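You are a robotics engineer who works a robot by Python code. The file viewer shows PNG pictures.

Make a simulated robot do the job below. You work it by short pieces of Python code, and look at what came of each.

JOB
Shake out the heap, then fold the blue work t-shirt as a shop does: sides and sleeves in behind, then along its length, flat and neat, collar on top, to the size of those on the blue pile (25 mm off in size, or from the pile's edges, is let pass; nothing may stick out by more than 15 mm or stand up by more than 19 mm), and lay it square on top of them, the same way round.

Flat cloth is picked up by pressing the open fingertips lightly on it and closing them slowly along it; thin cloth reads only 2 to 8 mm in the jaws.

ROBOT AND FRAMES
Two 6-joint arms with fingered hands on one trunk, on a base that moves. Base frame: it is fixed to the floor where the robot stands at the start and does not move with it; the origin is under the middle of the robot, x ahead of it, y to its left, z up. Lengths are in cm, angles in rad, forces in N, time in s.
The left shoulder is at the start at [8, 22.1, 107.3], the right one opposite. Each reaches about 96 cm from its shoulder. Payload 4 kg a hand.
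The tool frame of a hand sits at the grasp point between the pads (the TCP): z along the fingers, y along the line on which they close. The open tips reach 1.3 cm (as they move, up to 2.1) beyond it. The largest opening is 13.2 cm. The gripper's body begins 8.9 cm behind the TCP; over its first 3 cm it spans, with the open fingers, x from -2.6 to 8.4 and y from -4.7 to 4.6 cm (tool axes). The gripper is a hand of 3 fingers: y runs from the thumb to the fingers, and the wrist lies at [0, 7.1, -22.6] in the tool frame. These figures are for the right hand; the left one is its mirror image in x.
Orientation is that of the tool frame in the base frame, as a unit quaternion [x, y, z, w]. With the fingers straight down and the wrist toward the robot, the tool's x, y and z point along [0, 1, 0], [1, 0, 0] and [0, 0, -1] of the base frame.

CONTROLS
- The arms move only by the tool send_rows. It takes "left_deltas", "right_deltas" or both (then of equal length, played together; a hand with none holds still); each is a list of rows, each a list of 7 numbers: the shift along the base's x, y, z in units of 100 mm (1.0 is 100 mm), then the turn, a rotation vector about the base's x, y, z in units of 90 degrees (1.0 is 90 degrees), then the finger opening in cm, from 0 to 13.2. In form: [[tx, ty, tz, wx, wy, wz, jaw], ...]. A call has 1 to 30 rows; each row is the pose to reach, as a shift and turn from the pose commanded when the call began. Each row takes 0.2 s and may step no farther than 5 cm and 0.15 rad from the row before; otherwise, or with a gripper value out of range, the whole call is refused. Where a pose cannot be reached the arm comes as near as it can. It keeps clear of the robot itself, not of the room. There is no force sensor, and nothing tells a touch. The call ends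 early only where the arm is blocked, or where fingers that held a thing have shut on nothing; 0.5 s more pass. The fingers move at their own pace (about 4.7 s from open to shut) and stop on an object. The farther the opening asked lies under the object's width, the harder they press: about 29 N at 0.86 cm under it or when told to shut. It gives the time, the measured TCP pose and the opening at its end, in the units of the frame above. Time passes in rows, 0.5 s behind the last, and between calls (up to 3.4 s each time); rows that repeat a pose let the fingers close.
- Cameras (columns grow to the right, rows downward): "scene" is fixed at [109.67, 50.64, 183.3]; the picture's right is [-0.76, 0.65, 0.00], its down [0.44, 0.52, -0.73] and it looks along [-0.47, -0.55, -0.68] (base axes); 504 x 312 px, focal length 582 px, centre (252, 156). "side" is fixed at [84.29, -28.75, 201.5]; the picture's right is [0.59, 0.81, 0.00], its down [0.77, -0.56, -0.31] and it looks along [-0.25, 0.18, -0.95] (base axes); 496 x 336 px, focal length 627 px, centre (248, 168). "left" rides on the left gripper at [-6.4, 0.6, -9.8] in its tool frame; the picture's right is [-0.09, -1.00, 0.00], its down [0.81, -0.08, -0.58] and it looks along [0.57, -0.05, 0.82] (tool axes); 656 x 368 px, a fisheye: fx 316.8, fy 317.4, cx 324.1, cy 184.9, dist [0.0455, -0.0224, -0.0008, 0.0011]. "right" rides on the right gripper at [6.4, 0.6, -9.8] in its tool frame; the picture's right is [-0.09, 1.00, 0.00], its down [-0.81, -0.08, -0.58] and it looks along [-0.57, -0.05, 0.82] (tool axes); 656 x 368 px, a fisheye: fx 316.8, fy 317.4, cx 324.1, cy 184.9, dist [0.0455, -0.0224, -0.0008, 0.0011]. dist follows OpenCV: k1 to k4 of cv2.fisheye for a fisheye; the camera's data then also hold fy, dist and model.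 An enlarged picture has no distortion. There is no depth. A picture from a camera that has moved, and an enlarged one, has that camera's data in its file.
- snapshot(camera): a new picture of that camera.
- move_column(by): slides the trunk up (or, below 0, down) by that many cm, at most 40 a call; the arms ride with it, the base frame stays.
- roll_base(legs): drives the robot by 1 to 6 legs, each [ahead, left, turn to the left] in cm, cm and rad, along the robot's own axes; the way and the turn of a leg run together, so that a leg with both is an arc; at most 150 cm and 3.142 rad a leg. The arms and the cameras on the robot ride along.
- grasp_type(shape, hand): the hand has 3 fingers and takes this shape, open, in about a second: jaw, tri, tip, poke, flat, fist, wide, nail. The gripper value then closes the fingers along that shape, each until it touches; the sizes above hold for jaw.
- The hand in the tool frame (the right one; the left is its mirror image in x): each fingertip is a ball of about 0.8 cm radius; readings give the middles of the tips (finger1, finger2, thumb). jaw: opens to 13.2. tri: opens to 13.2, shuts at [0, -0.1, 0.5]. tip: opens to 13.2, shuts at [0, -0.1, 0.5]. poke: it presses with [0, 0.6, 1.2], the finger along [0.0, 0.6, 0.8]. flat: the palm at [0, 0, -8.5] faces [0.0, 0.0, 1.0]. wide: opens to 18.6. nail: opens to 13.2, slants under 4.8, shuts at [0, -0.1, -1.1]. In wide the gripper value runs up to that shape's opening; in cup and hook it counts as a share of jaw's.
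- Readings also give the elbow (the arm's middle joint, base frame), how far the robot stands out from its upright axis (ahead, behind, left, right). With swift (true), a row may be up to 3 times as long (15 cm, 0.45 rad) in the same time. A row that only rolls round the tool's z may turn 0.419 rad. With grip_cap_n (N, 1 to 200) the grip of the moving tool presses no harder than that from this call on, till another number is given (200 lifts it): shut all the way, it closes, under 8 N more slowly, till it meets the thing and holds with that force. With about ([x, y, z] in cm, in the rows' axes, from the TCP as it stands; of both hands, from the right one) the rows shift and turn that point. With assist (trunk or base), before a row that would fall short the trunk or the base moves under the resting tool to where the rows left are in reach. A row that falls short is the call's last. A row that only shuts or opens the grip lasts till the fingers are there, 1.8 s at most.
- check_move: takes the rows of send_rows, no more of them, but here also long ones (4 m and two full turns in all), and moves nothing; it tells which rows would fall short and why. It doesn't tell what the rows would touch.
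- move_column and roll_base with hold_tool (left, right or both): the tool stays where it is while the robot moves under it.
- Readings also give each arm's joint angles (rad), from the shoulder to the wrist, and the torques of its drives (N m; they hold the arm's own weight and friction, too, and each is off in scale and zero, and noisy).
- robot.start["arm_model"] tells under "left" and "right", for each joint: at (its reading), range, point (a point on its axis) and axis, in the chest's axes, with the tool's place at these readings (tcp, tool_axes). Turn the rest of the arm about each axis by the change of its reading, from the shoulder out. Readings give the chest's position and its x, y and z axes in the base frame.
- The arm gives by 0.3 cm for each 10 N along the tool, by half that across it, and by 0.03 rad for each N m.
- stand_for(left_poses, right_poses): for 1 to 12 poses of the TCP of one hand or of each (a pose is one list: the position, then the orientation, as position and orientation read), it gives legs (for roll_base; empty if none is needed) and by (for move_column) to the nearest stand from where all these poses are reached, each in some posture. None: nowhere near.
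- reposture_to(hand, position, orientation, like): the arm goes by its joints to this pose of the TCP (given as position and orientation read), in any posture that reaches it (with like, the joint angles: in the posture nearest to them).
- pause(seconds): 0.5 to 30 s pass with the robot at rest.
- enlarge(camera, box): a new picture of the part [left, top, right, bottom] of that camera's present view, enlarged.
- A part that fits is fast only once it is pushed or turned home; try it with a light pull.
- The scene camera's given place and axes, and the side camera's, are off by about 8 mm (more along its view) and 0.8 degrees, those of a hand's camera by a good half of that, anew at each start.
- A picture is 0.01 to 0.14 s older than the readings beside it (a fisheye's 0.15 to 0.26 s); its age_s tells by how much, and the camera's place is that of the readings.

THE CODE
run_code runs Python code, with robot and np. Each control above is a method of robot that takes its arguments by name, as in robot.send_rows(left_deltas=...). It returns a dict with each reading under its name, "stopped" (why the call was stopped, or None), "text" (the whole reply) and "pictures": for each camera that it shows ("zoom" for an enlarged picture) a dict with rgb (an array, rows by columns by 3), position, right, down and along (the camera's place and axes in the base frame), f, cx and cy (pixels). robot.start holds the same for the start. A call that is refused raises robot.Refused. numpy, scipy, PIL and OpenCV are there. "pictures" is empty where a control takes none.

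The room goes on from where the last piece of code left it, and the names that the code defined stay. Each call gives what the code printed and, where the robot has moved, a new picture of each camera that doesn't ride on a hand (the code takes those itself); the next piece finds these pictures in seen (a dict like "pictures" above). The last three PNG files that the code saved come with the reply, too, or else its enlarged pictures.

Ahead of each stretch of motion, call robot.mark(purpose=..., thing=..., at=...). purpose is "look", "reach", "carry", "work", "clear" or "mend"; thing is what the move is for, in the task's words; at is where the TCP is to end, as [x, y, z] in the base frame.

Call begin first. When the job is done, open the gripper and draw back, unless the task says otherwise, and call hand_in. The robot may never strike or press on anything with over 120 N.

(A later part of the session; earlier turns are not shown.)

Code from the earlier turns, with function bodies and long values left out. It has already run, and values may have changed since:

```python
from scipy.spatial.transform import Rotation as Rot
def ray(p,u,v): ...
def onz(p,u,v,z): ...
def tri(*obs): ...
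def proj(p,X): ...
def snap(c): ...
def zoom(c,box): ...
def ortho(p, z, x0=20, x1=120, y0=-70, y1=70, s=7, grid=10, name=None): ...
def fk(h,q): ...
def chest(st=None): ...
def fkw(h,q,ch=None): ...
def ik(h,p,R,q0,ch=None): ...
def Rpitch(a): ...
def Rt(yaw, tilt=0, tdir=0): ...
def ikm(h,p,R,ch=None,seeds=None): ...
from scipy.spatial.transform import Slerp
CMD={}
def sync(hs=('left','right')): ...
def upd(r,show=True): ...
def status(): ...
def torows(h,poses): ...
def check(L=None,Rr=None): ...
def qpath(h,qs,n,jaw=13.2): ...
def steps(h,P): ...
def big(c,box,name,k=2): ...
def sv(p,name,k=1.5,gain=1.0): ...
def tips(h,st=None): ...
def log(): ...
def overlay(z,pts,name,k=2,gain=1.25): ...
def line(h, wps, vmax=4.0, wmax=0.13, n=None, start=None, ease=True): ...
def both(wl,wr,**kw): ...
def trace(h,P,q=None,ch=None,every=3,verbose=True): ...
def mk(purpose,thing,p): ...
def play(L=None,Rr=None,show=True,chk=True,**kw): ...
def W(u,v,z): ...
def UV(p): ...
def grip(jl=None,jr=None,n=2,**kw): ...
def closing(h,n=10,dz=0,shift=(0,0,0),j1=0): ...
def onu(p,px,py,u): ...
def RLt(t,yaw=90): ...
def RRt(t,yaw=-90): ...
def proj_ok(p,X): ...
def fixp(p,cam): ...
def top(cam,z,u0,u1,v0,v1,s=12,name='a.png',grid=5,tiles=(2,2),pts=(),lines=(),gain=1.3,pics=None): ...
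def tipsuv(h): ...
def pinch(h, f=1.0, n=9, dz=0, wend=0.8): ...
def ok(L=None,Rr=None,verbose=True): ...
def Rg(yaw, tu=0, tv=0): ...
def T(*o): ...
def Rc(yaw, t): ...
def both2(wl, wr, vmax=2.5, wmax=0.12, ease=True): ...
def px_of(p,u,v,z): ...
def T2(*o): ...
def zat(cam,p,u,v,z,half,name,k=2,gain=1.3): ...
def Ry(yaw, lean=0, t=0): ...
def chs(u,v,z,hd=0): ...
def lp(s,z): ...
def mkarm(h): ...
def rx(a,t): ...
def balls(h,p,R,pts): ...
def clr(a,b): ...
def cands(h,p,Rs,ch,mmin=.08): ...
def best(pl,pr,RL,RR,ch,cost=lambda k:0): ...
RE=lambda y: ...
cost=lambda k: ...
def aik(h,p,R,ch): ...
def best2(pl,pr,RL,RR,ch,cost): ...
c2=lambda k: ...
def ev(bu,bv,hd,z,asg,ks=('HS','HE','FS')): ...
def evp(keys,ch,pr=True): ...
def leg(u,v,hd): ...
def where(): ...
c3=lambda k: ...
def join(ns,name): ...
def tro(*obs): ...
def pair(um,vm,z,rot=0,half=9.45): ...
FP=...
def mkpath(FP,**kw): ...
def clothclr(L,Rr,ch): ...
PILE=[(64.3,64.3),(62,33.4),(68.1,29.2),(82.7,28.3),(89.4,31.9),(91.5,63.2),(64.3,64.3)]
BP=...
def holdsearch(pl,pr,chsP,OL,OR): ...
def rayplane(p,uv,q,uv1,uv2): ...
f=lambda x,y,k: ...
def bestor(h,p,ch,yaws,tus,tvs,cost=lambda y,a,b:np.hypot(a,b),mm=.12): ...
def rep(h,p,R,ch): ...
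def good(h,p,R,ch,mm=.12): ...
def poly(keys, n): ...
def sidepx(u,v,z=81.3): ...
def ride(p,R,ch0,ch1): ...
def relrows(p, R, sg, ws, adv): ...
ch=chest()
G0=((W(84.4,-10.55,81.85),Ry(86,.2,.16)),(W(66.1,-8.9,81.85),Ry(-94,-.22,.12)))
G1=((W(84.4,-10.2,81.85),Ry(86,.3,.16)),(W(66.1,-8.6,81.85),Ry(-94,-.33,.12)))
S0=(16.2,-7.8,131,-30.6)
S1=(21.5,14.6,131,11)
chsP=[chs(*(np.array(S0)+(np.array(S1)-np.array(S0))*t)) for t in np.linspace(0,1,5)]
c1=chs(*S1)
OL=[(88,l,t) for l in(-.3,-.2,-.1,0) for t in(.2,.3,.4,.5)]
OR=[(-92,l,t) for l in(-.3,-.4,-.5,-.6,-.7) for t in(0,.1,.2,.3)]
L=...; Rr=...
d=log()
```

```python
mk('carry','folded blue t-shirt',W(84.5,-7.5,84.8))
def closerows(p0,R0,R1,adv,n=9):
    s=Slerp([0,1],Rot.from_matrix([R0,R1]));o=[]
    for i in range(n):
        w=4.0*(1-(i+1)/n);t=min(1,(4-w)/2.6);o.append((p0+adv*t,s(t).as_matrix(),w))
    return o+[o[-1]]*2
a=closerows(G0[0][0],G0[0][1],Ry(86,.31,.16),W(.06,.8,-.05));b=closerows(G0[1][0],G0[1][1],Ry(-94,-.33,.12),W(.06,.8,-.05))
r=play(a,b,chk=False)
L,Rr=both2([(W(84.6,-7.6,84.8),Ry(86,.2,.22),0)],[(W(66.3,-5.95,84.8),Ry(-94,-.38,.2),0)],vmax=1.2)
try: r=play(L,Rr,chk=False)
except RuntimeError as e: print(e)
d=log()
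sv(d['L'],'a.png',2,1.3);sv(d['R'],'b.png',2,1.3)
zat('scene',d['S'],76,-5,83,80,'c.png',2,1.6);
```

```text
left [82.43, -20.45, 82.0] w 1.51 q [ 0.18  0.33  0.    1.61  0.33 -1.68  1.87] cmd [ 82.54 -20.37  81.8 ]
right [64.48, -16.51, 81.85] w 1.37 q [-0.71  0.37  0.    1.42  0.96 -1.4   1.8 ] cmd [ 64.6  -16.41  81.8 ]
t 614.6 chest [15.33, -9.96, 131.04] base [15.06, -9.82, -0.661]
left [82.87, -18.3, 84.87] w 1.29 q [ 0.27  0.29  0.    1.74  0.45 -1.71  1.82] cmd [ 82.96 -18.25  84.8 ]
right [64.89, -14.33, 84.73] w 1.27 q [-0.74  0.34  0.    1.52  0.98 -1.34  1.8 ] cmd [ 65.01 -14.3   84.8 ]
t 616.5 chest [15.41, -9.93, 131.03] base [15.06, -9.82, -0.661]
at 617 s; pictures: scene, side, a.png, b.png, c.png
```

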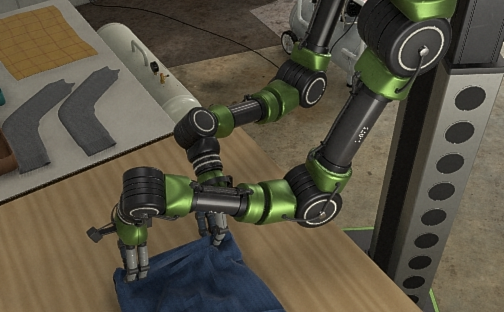

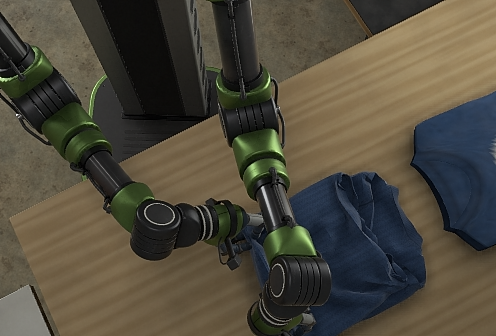

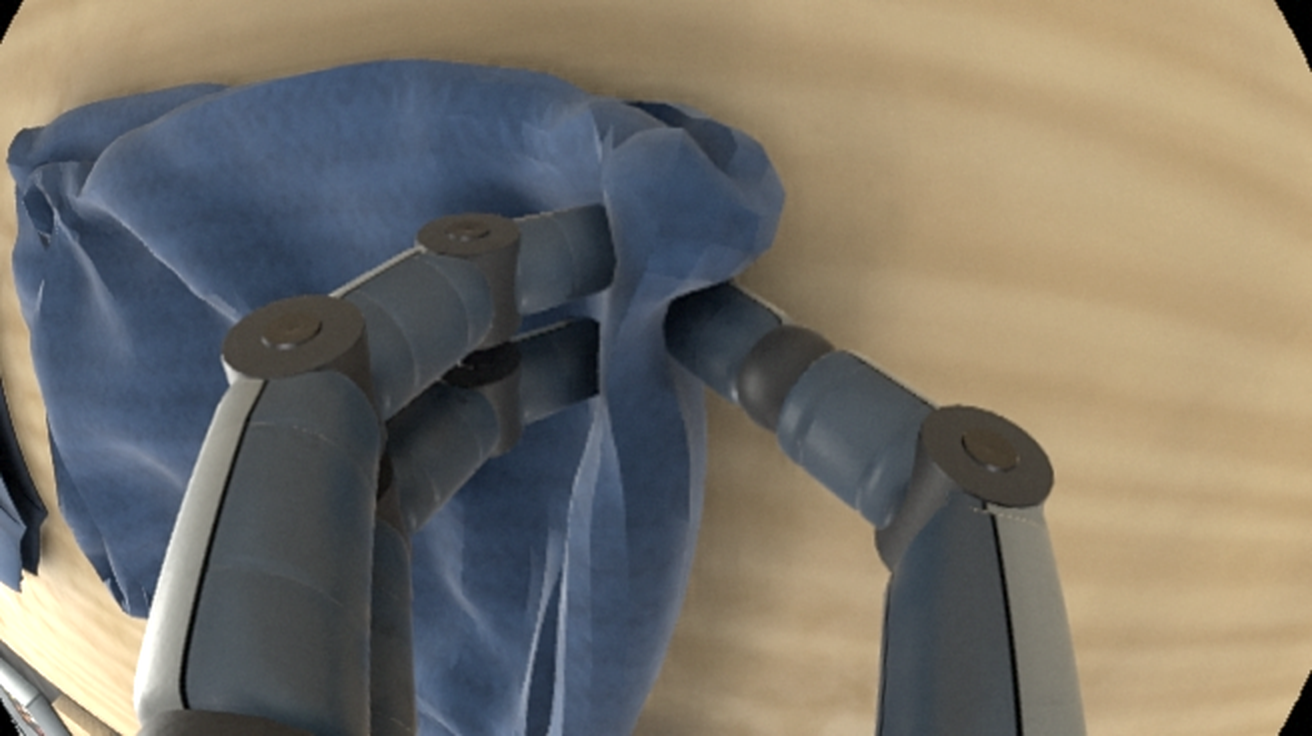

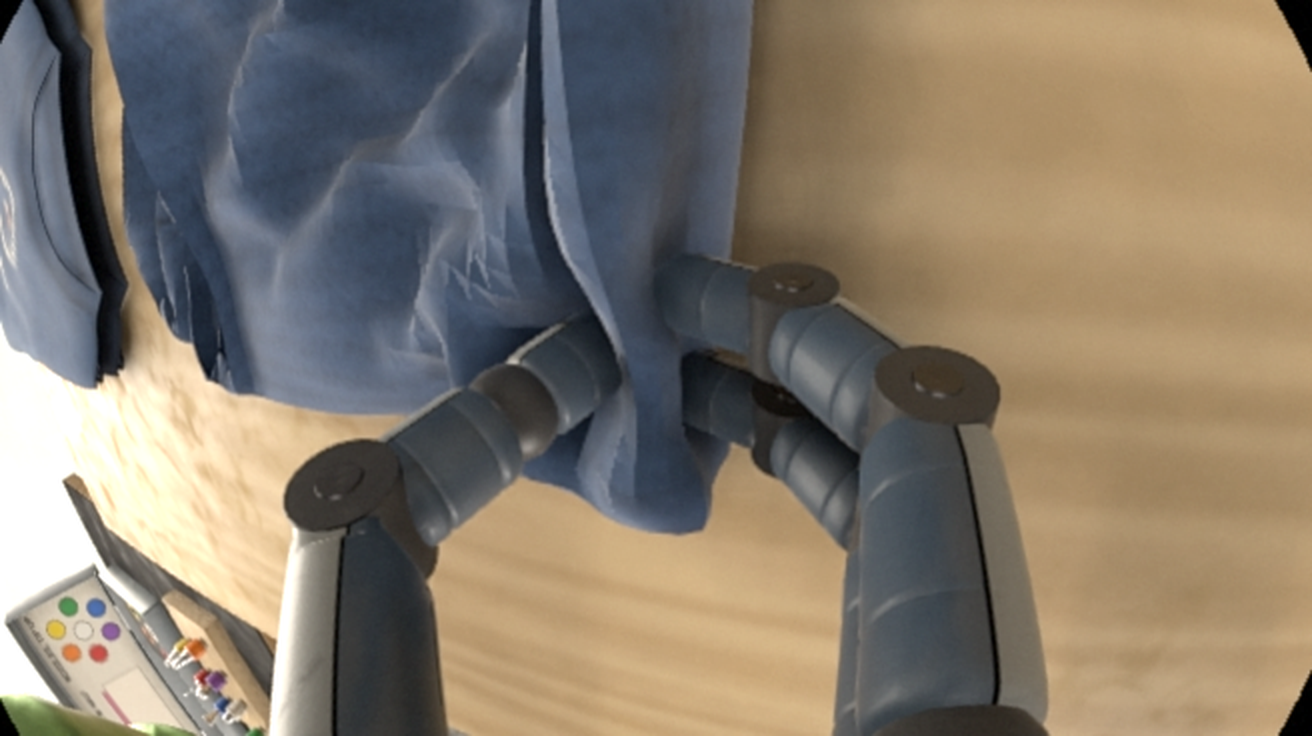

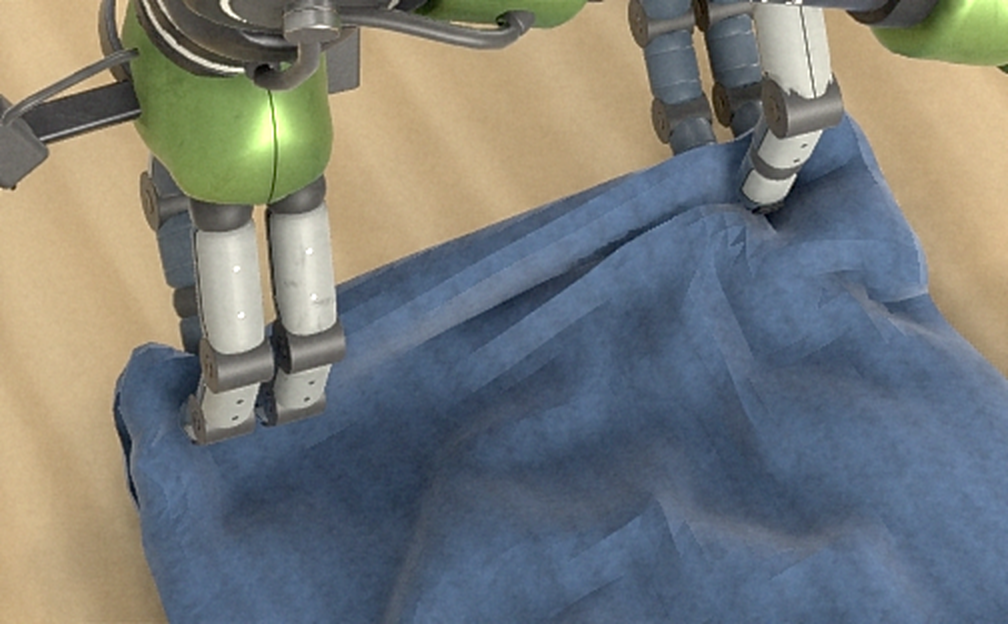

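```python
print(UV(CMD['left'][0]),UV(CMD['right'][0]))
def mp(keys,**kw):
    wl=[];wr=[]
    for um,vm,z,rot,ol,orr in keys:
        a,b=pair(um,vm,z,rot,9.2);wl.append((a,Ry(*ol),0));wr.append((b,Ry(*orr),0))
    return both2(wl,wr,**kw)
L,Rr=mp([(75.6,0,90.3,-5,(87,-.17,.36),(-93,-.48,.35))],vmax=1.6)
print(evp([((L[-1][0],L[-1][1]),(Rr[-1][0],Rr[-1][1]))],ch),[evp([((L[-1][0],L[-1][1]),(Rr[-1][0],Rr[-1][1]))],c) for c in chsP])
mk('carry','folded blue t-shirt',pair(77.8,63,86,-2,9.2)[0])
try: r=play(L,Rr,chk=False)
except RuntimeError as e: print(e);raise
d=log()
sv(d['L'],'a.png',1,1.3);sv(d['R'],'b.png',1,1.3);join(['a.png','b.png'],'c.png')
print(leg(21.5,14.6,11))
```

```text
[84.6 -7.6 84.8] [66.3  -5.95 84.8 ]
['m0.25/0.80 c4.5 e95/96'] [['m0.26/0.80 c4.6 e95/97'], ['m0.40/0.71 c6.5 e96/94'], ['m0.53/0.53 c6.5 e97/93'], ['m0.65/0.38 c6.5 e99/93'], ['m0.78/0.20 c6.5 e103/93']]
left [83.93, -11.59, 90.34] w 1.3 q [ 0.6   0.22  0.    1.9   0.92 -1.76  1.67] cmd [ 83.98 -11.53  90.3 ]
right [65.89, -7.66, 90.23] w 1.27 q [-0.86  0.33  0.    1.62  0.99 -1.2   1.81] cmd [66.   -7.62 90.3 ]
t 618.8 chest [15.42, -9.86, 131.03] base [15.06, -9.82, -0.661]
[1.4540580276060906, 23.524334970683746, 0.7259862177193763]
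at 619 s; pictures: scene, side, c.png
```

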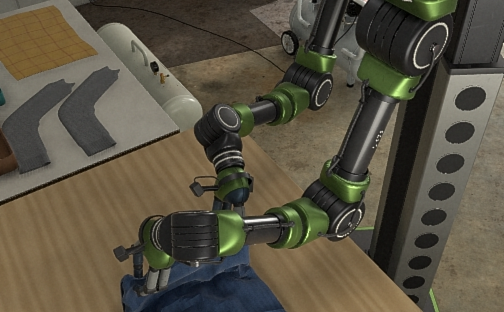

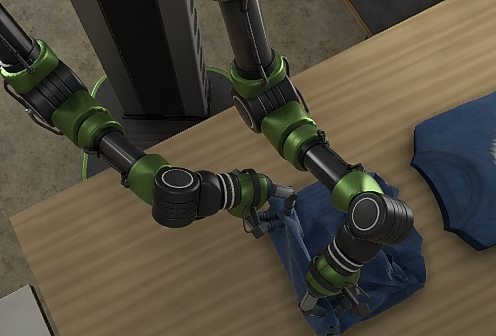

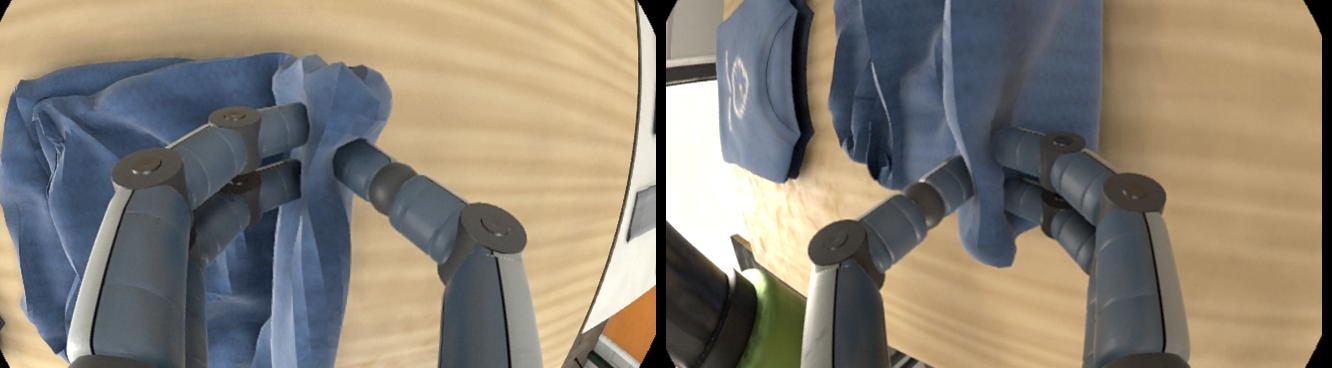

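```python
r=robot.roll_base(legs=[leg(21.5,14.6,11)],hold_tool='both');upd(r,False);sync();where();print(r['stopped']);status()
for h in CMD: CMD[h][2]=0
d=log()
top('side',82,55,97,-16,50,s=16,name='a.png',gain=1.7,tiles=(2,2),grid=2,lines=[PILE+PILE[:1]]);
zat('scene',d['S'],76,0,84,90,'c.png',2,1.6);
```

```text
base [21.3 14.4] 11.5 chest z 131.03 L [84.6 -1.1 90.3] R [66.3  0.4 90.2]
None
left [83.83, -11.77, 90.3] w 1.29 q [-0.68  0.64  0.    1.24  0.66 -1.23  1.86] cmd [ 83.83 -11.77  90.3 ]
right [65.8, -7.96, 90.19] w 1.27 q [ 0.57 -0.25  0.    2.28  1.3  -1.82  1.62] cmd [65.8  -7.96 90.19]
t 625.4 chest [23.28, 11.31, 131.03] base [22.91, 11.61, 0.074]
at 627 s; pictures: scene, side, a.png, c.png
```

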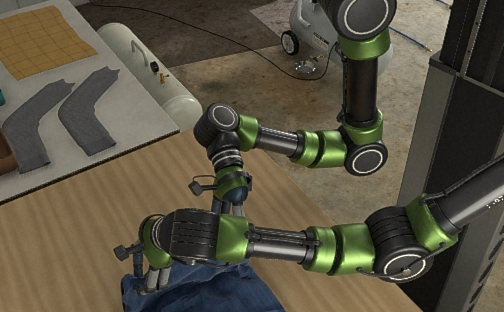

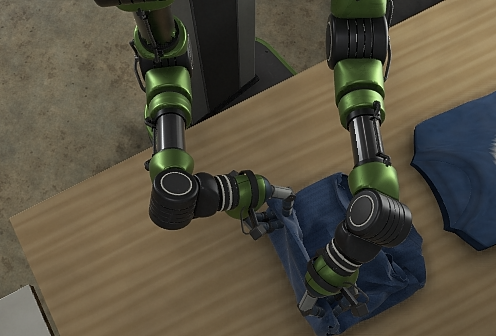

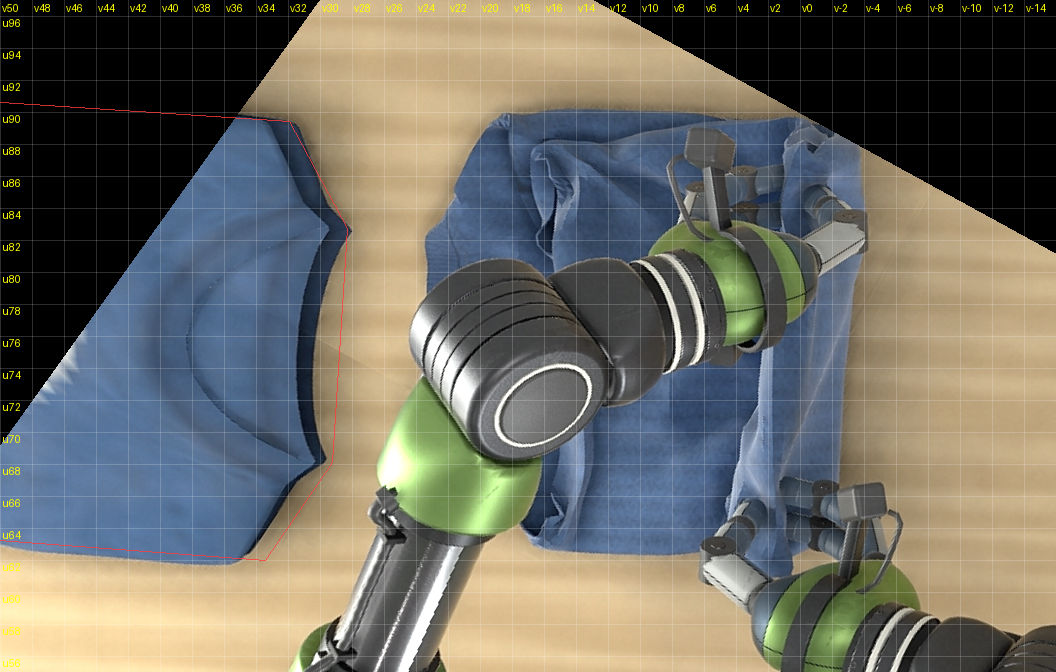

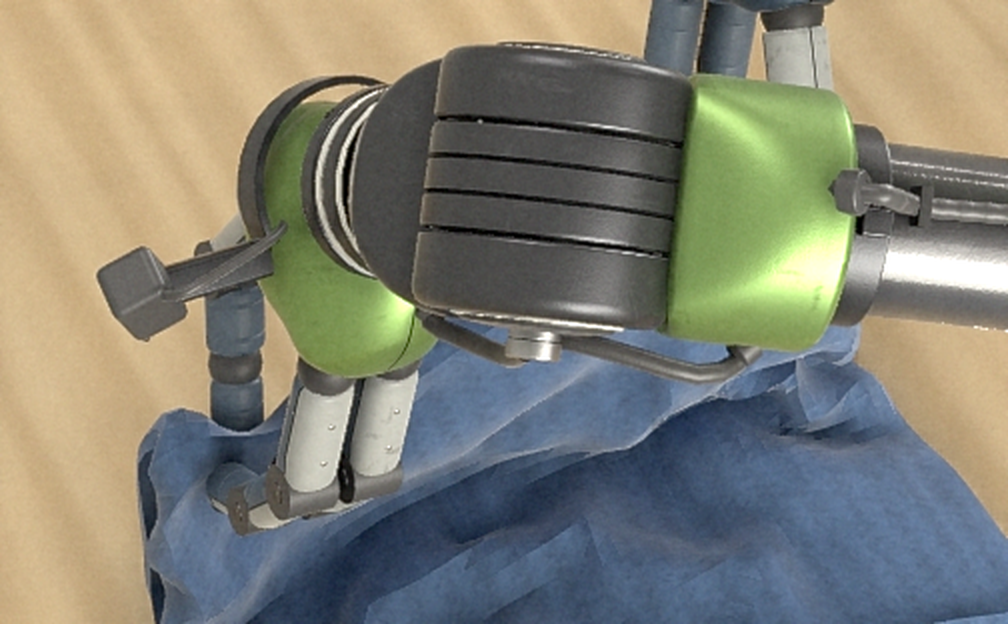

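```python
ch=chest()
K1=[(75.7,10,91.8,-4.5,(87,-.15,.28),(-93,-.5,.25)),(75.7,22,92.3,-4,(87,-.2,.28),(-93,-.55,.18))]
L,Rr=mp(K1,vmax=1.8)
print(evp([((a[0],a[1]),(b[0],b[1])) for a,b in zip(L[::3],Rr[::3])],ch))
try: r=play(L,Rr,chk=False)
except RuntimeError as e: print(e)
d=log()
top('side',82,55,97,-10,50,s=18,name='a.png',gain=1.7,tiles=(2,2),grid=2,lines=[PILE+PILE[:1]]);
sv(d['L'],'b.png',2,1.3);sv(d['R'],'c.png',2,1.3)
```

```text
['m0.77/0.20 c6.5 e103/93', 'm0.67/0.26 c6.4 e102/93', 'm0.57/0.25 c6.4 e102/93', 'm0.49/0.26 c6.4 e101/93', 'm0.43/0.29 c6.5 e101/93', 'm0.38/0.33 c6.5 e100/93']
left [86.92, 10.58, 92.34] w 1.29 q [-0.28  0.53  0.    1.5   0.89 -1.64  1.74] cmd [86.9  10.44 92.3 ]
right [68.87, 14.2, 92.27] w 1.26 q [-0.18 -0.13  0.    2.24  1.01 -1.3   2.08] cmd [68.85 14.03 92.3 ]
t 632.4 chest [23.31, 11.44, 131.03] base [22.91, 11.61, 0.074]
at 633 s; pictures: scene, side, a.png, b.png, c.png
```

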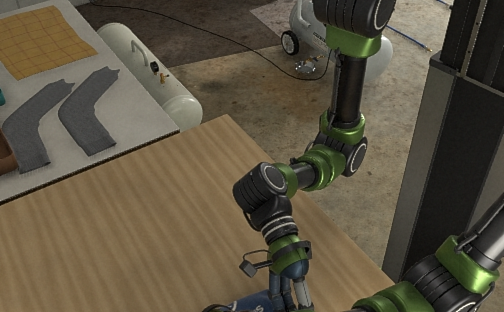

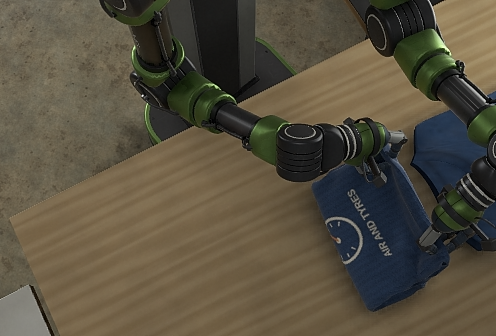

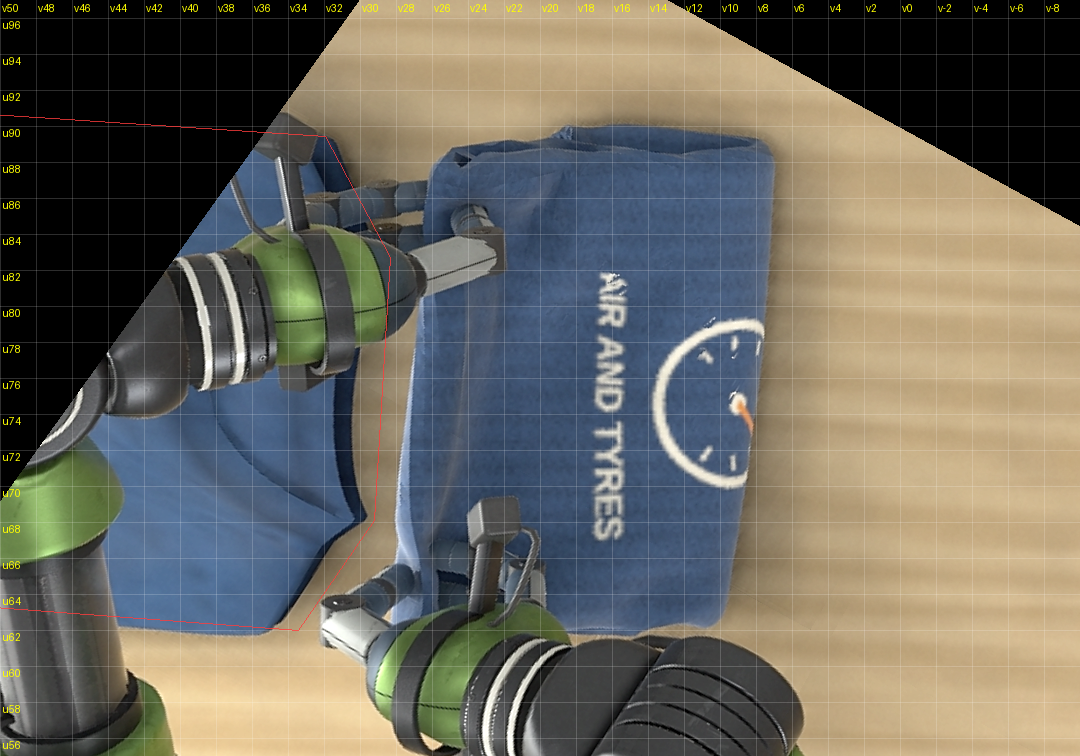

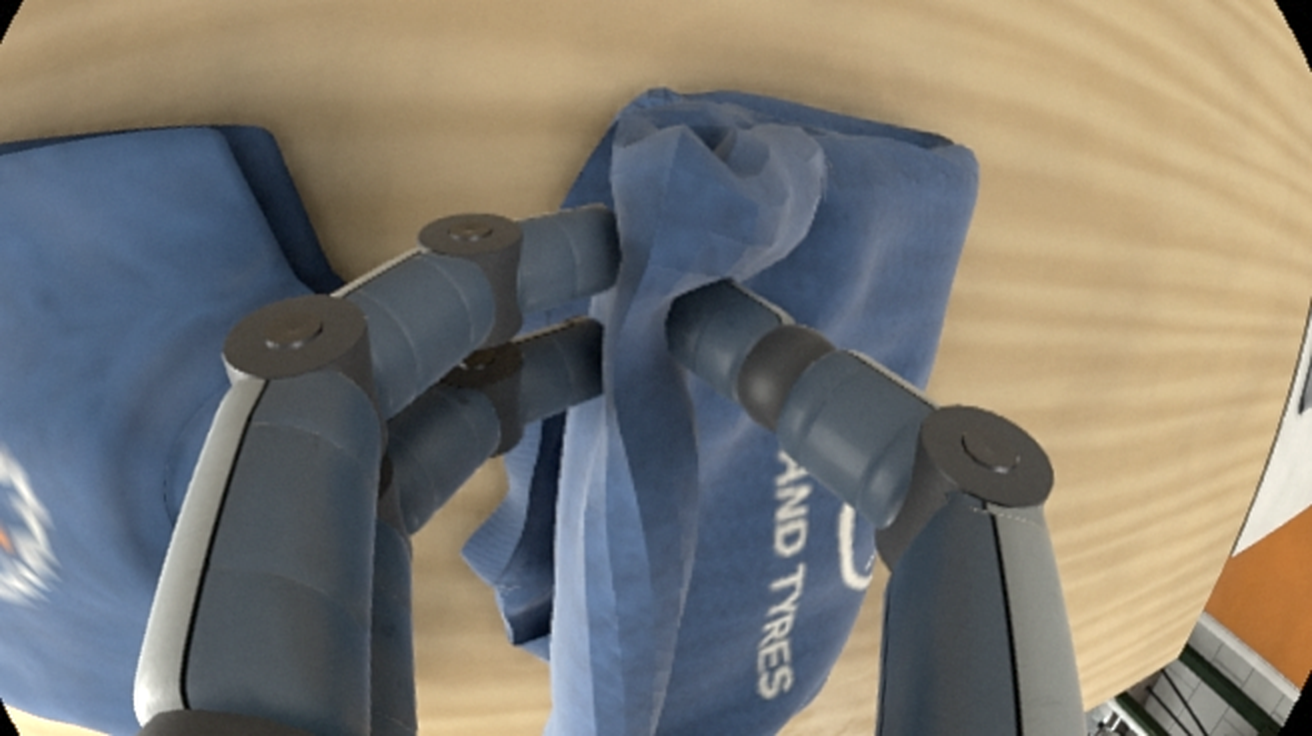

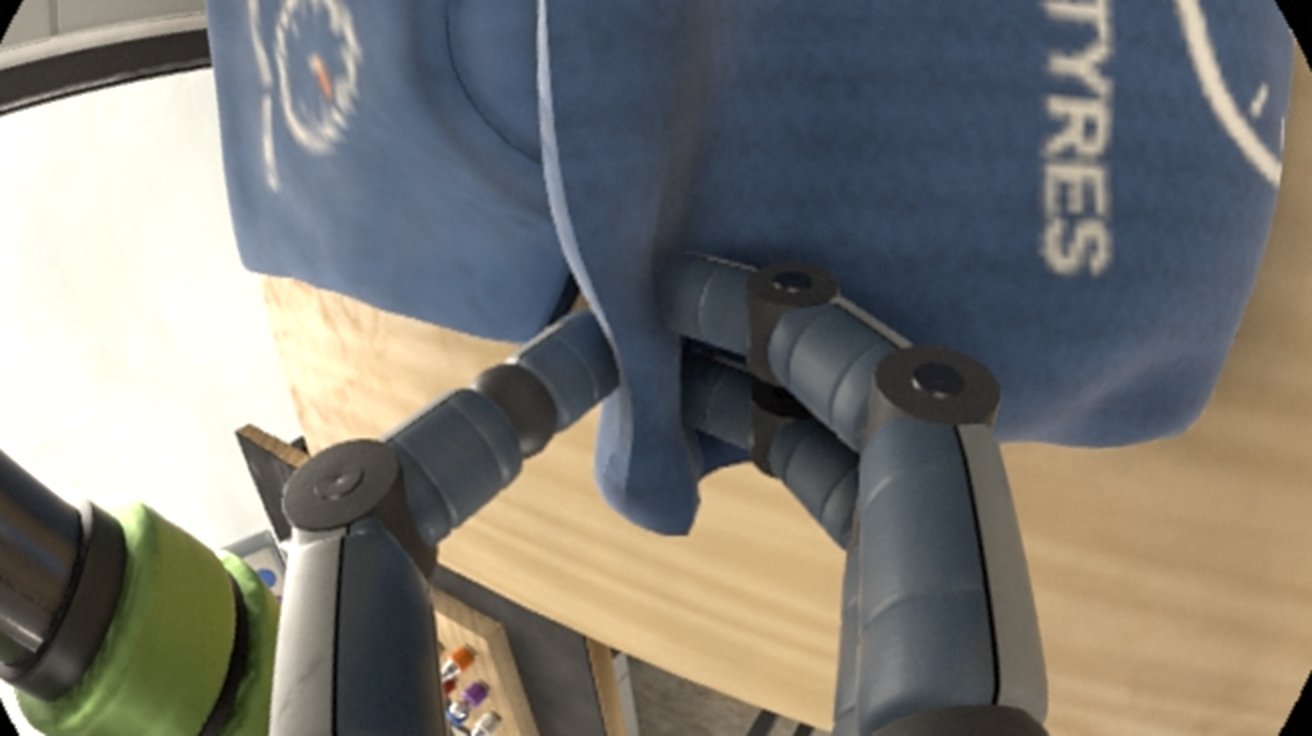

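```python
K2=[(75.7,31,93,-3.5,(87,-.24,.36),(-93,-.62,.12)),(75.9,39,93.6,-3,(87,-.27,.45),(-93,-.68,.06))]
L,Rr=mp(K2,vmax=1.8)
print(evp([((a[0],a[1]),(b[0],b[1])) for a,b in zip(L[::3]+L[-1:],Rr[::3]+Rr[-1:])],ch))
try: r=play(L,Rr,chk=False)
except RuntimeError as e: print(e)
d=log()
top('side',82,55,97,5,55,s=20,name='a.png',gain=1.7,tiles=(2,2),grid=2,lines=[PILE+PILE[:1]]);
sv(d['L'],'b.png',2,1.3);sv(d['R'],'c.png',2,1.3)
```

```text
['m0.37/0.35 c6.5 e100/93', 'm0.33/0.40 c6.4 e100/93', 'm0.29/0.46 c6.3 e99/93', 'm0.26/0.54 c6.1 e99/93', 'm0.24/0.62 c6.0 e99/94', 'm0.23/0.64 c6.0 e99/94']
left [89.24, 27.6, 93.62] w 1.29 q [ 0.07  0.49  0.    1.54  1.09 -1.78  1.47] cmd [89.28 27.43 93.6 ]
right [71.16, 30.87, 93.55] w 1.25 q [-0.5   0.12  0.    1.94  0.96 -1.02  2.25] cmd [71.18 30.71 93.6 ]
t 640.9 chest [23.34, 11.55, 131.03] base [22.91, 11.61, 0.074]
at 641 s; pictures: scene, side, a.png, b.png, c.png
```

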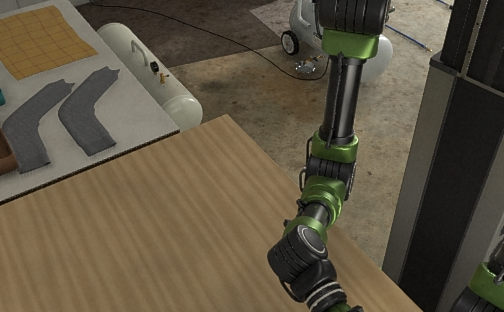

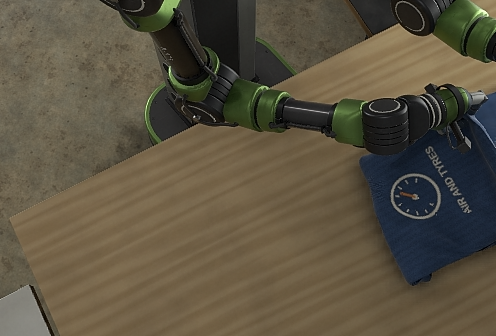

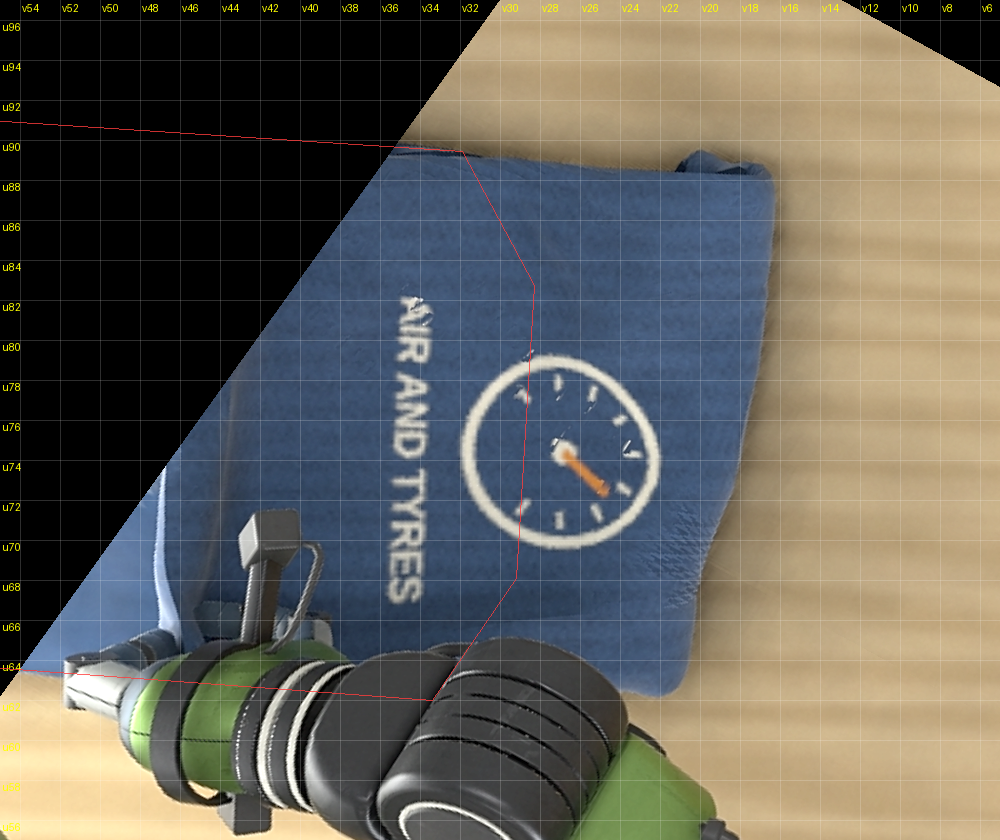

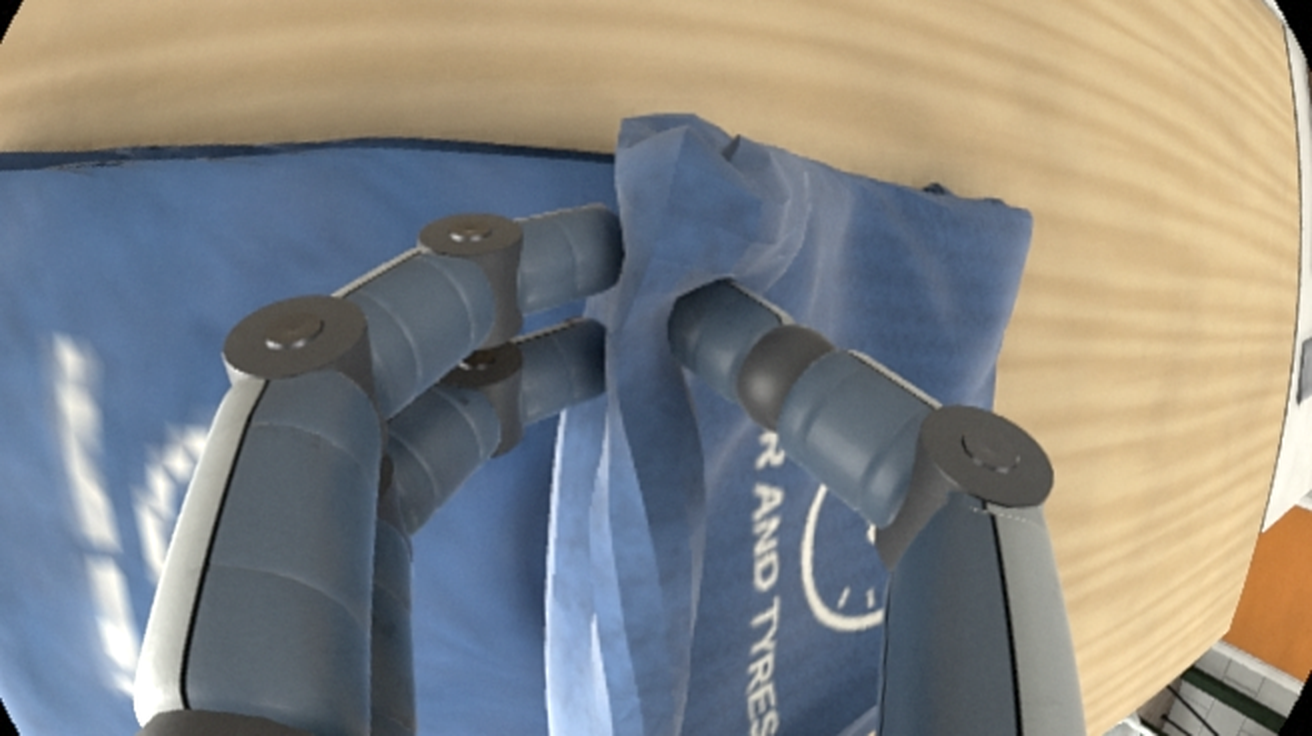

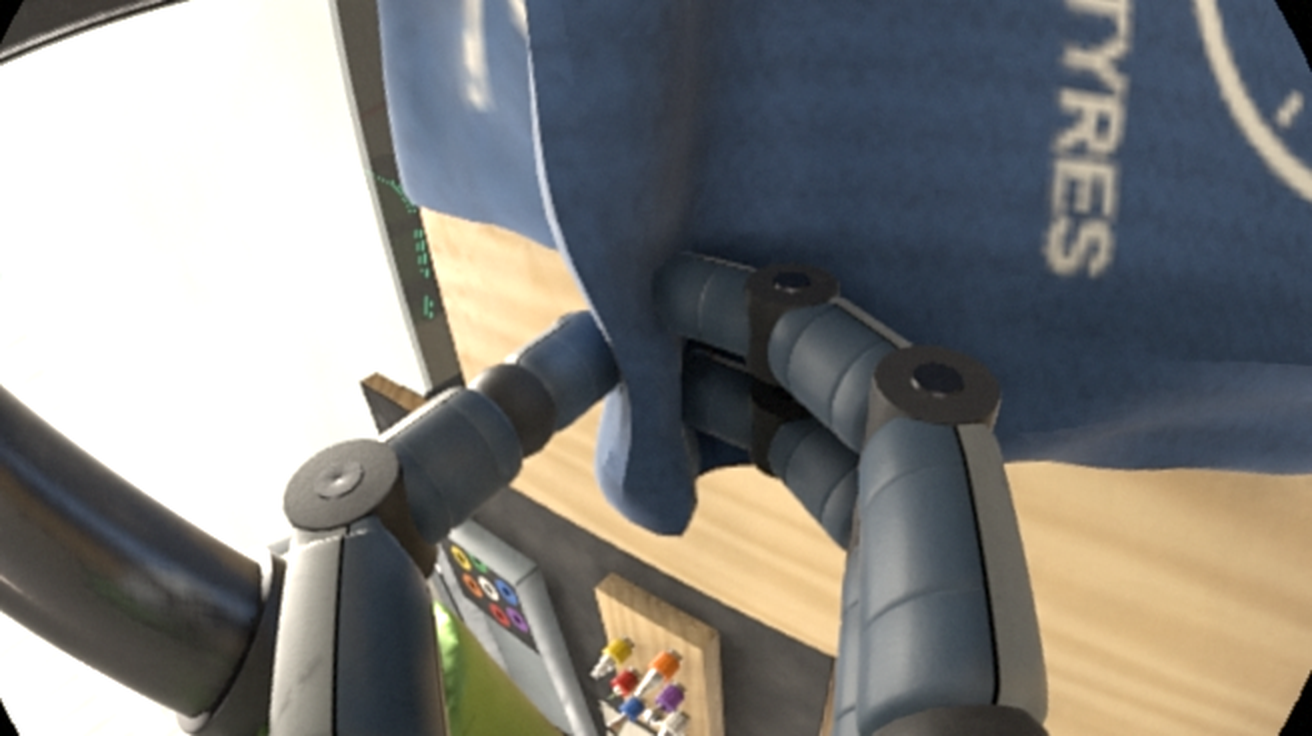

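```python
K3=[(76.3,48,97,-2.5,(87,-.27,.5),(-93,-.72,.0))]
L,Rr=mp(K3,vmax=1.5)
print(evp([((a[0],a[1]),(b[0],b[1])) for a,b in zip(L[::3]+L[-1:],Rr[::3]+Rr[-1:])],ch))
try: r=play(L,Rr,chk=False)
except RuntimeError as e: print(e)
d=log()
top('side',82,55,97,12,55,s=22,name='a.png',gain=1.7,tiles=(2,2),grid=2,lines=[PILE+PILE[:1]]);
sv(d['L'],'b.png',2,1.3);sv(d['R'],'c.png',2,1.3)
```

```text
['m0.23/0.64 c5.9 e99/94', 'm0.19/0.70 c5.5 e100/94', 'm0.15/0.67 c4.9 e101/95', 'm0.13/0.65 c4.6 e102/96', 'm0.13/0.65 c4.6 e102/96']
left [90.8, 36.59, 96.94] w 1.29 q [ 0.23  0.58  0.    1.47  1.16 -1.88  1.39] cmd [90.83 36.39 97.  ]
right [72.7, 39.72, 96.97] w 1.22 q [-0.62  0.31  0.    1.76  0.91 -0.94  2.36] cmd [72.7  39.51 97.  ]
t 643.4 chest [23.37, 11.63, 131.03] base [22.91, 11.61, 0.074]
at 644 s; pictures: scene, side, a.png, b.png, c.png
```

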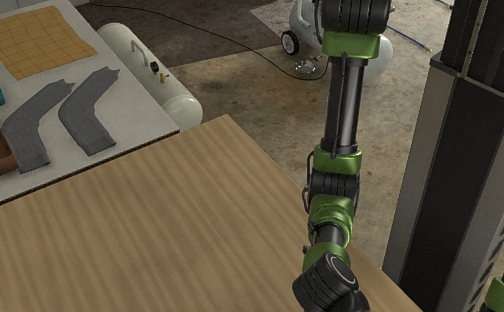

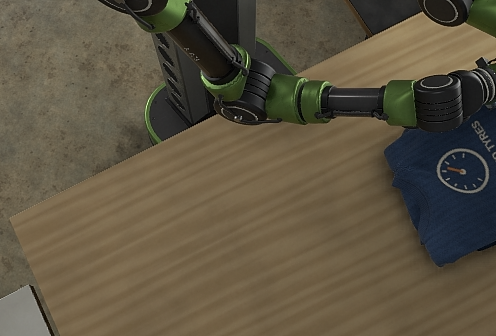

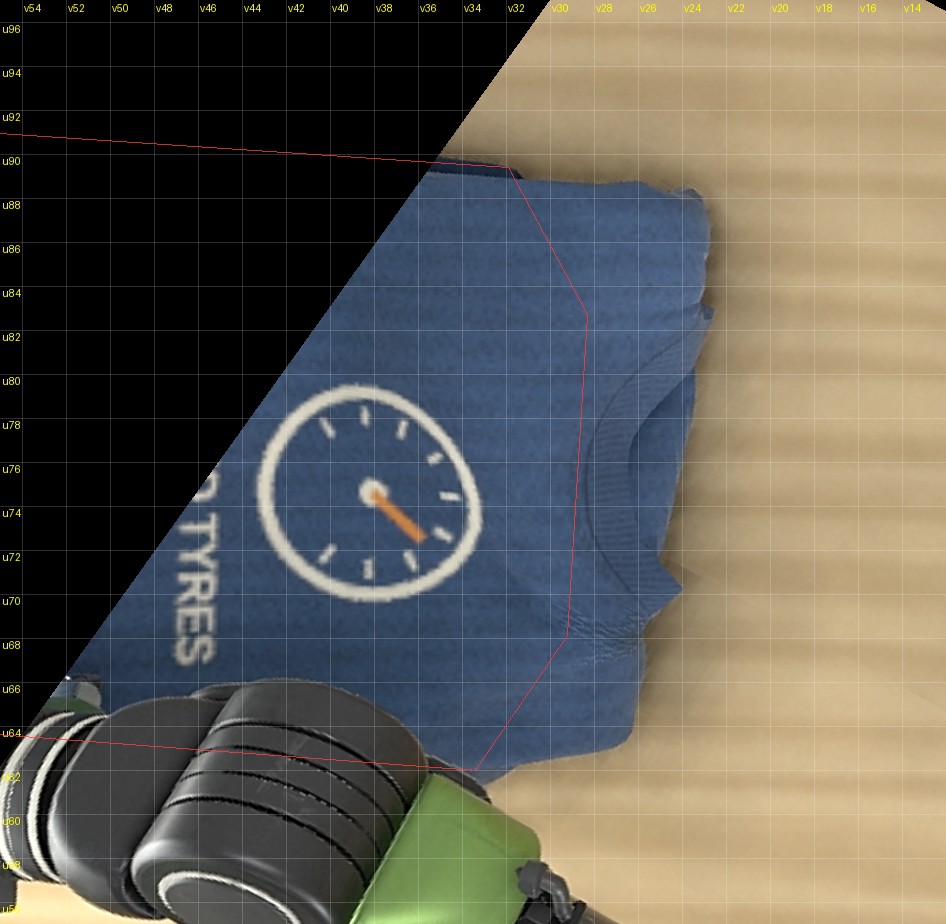

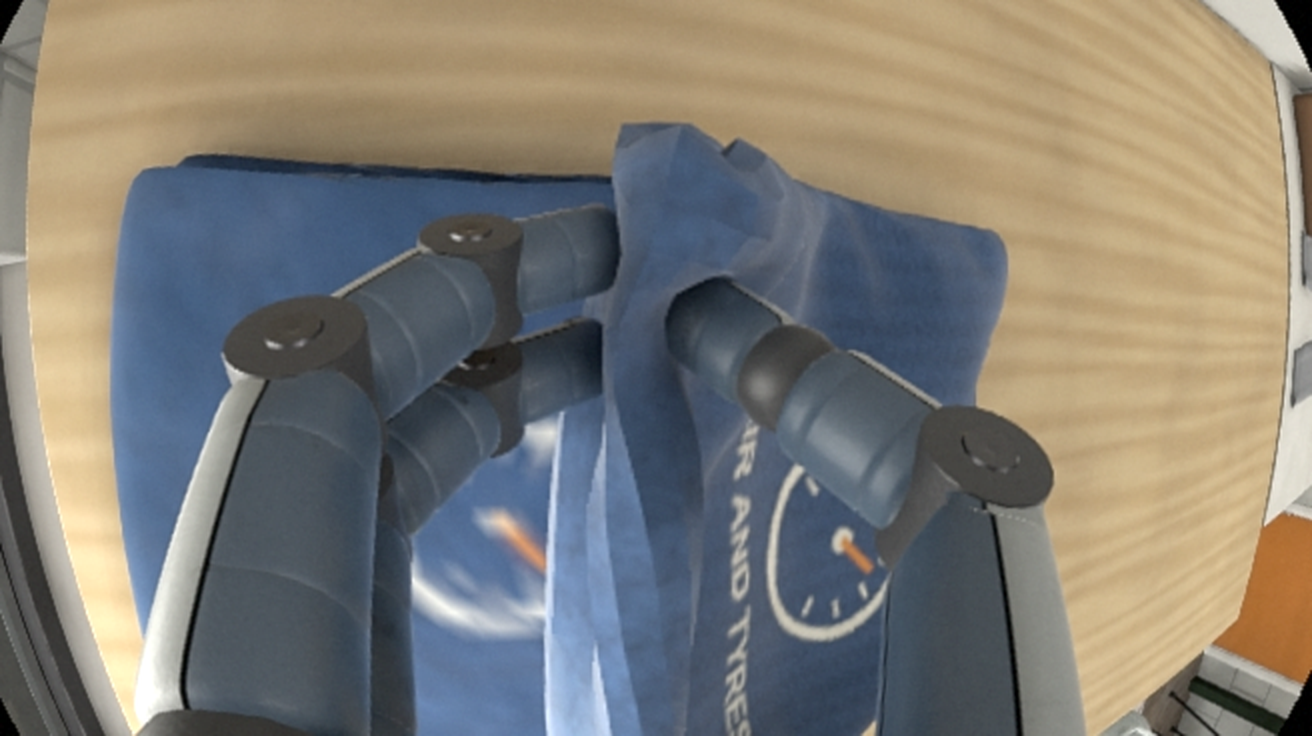

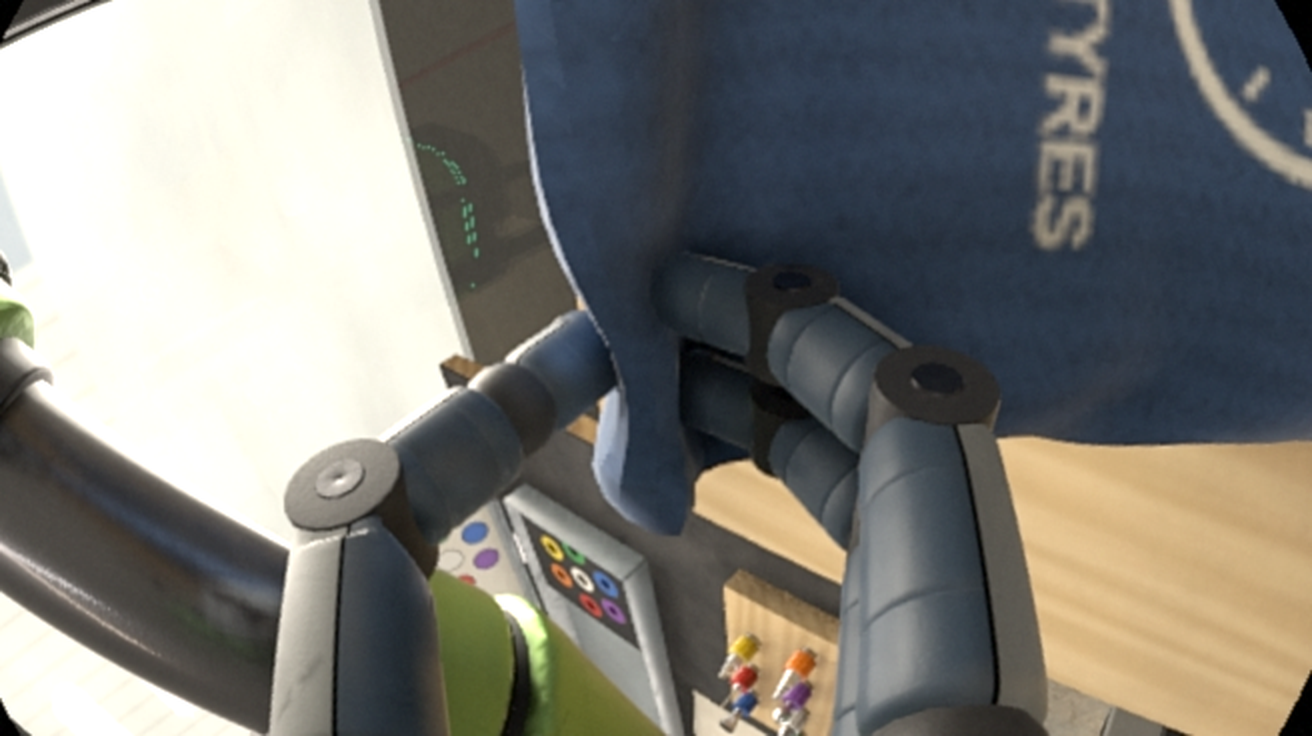

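```python
K4=[(76.9,53.5,96,-2.5,(87,-.24,.5),(-93,-.72,.0))]
L,Rr=mp(K4,vmax=1.2)
print(evp([((a[0],a[1]),(b[0],b[1])) for a,b in zip(L[::3]+L[-1:],Rr[::3]+Rr[-1:])],ch))
try: r=play(L,Rr,chk=False)
except RuntimeError as e: print(e)
d=log()
top('side',83,55,97,16,52,s=26,name='a.png',gain=1.8,tiles=(2,2),grid=2,lines=[PILE+PILE[:1]]);
sv(d['L'],'b.png',2,1.3)
```

```text
['m0.13/0.66 c4.5 e102/96', 'm0.12/0.67 c4.3 e102/97', 'm0.10/0.69 c4.2 e103/98', 'm0.10/0.70 c4.2 e103/98']
left [92.11, 41.96, 95.96] w 1.29 q [ 0.3   0.65  0.    1.34  1.13 -1.92  1.28] cmd [92.12 41.77 96.  ]
right [74.02, 45.09, 95.96] w 1.2 q [-0.68  0.41  0.    1.57  0.91 -0.84  2.32] cmd [73.99 44.89 96.  ]
t 646.2 chest [23.39, 11.67, 131.03] base [22.91, 11.61, 0.074]
at 646 s; pictures: scene, side, a.png, b.png
```

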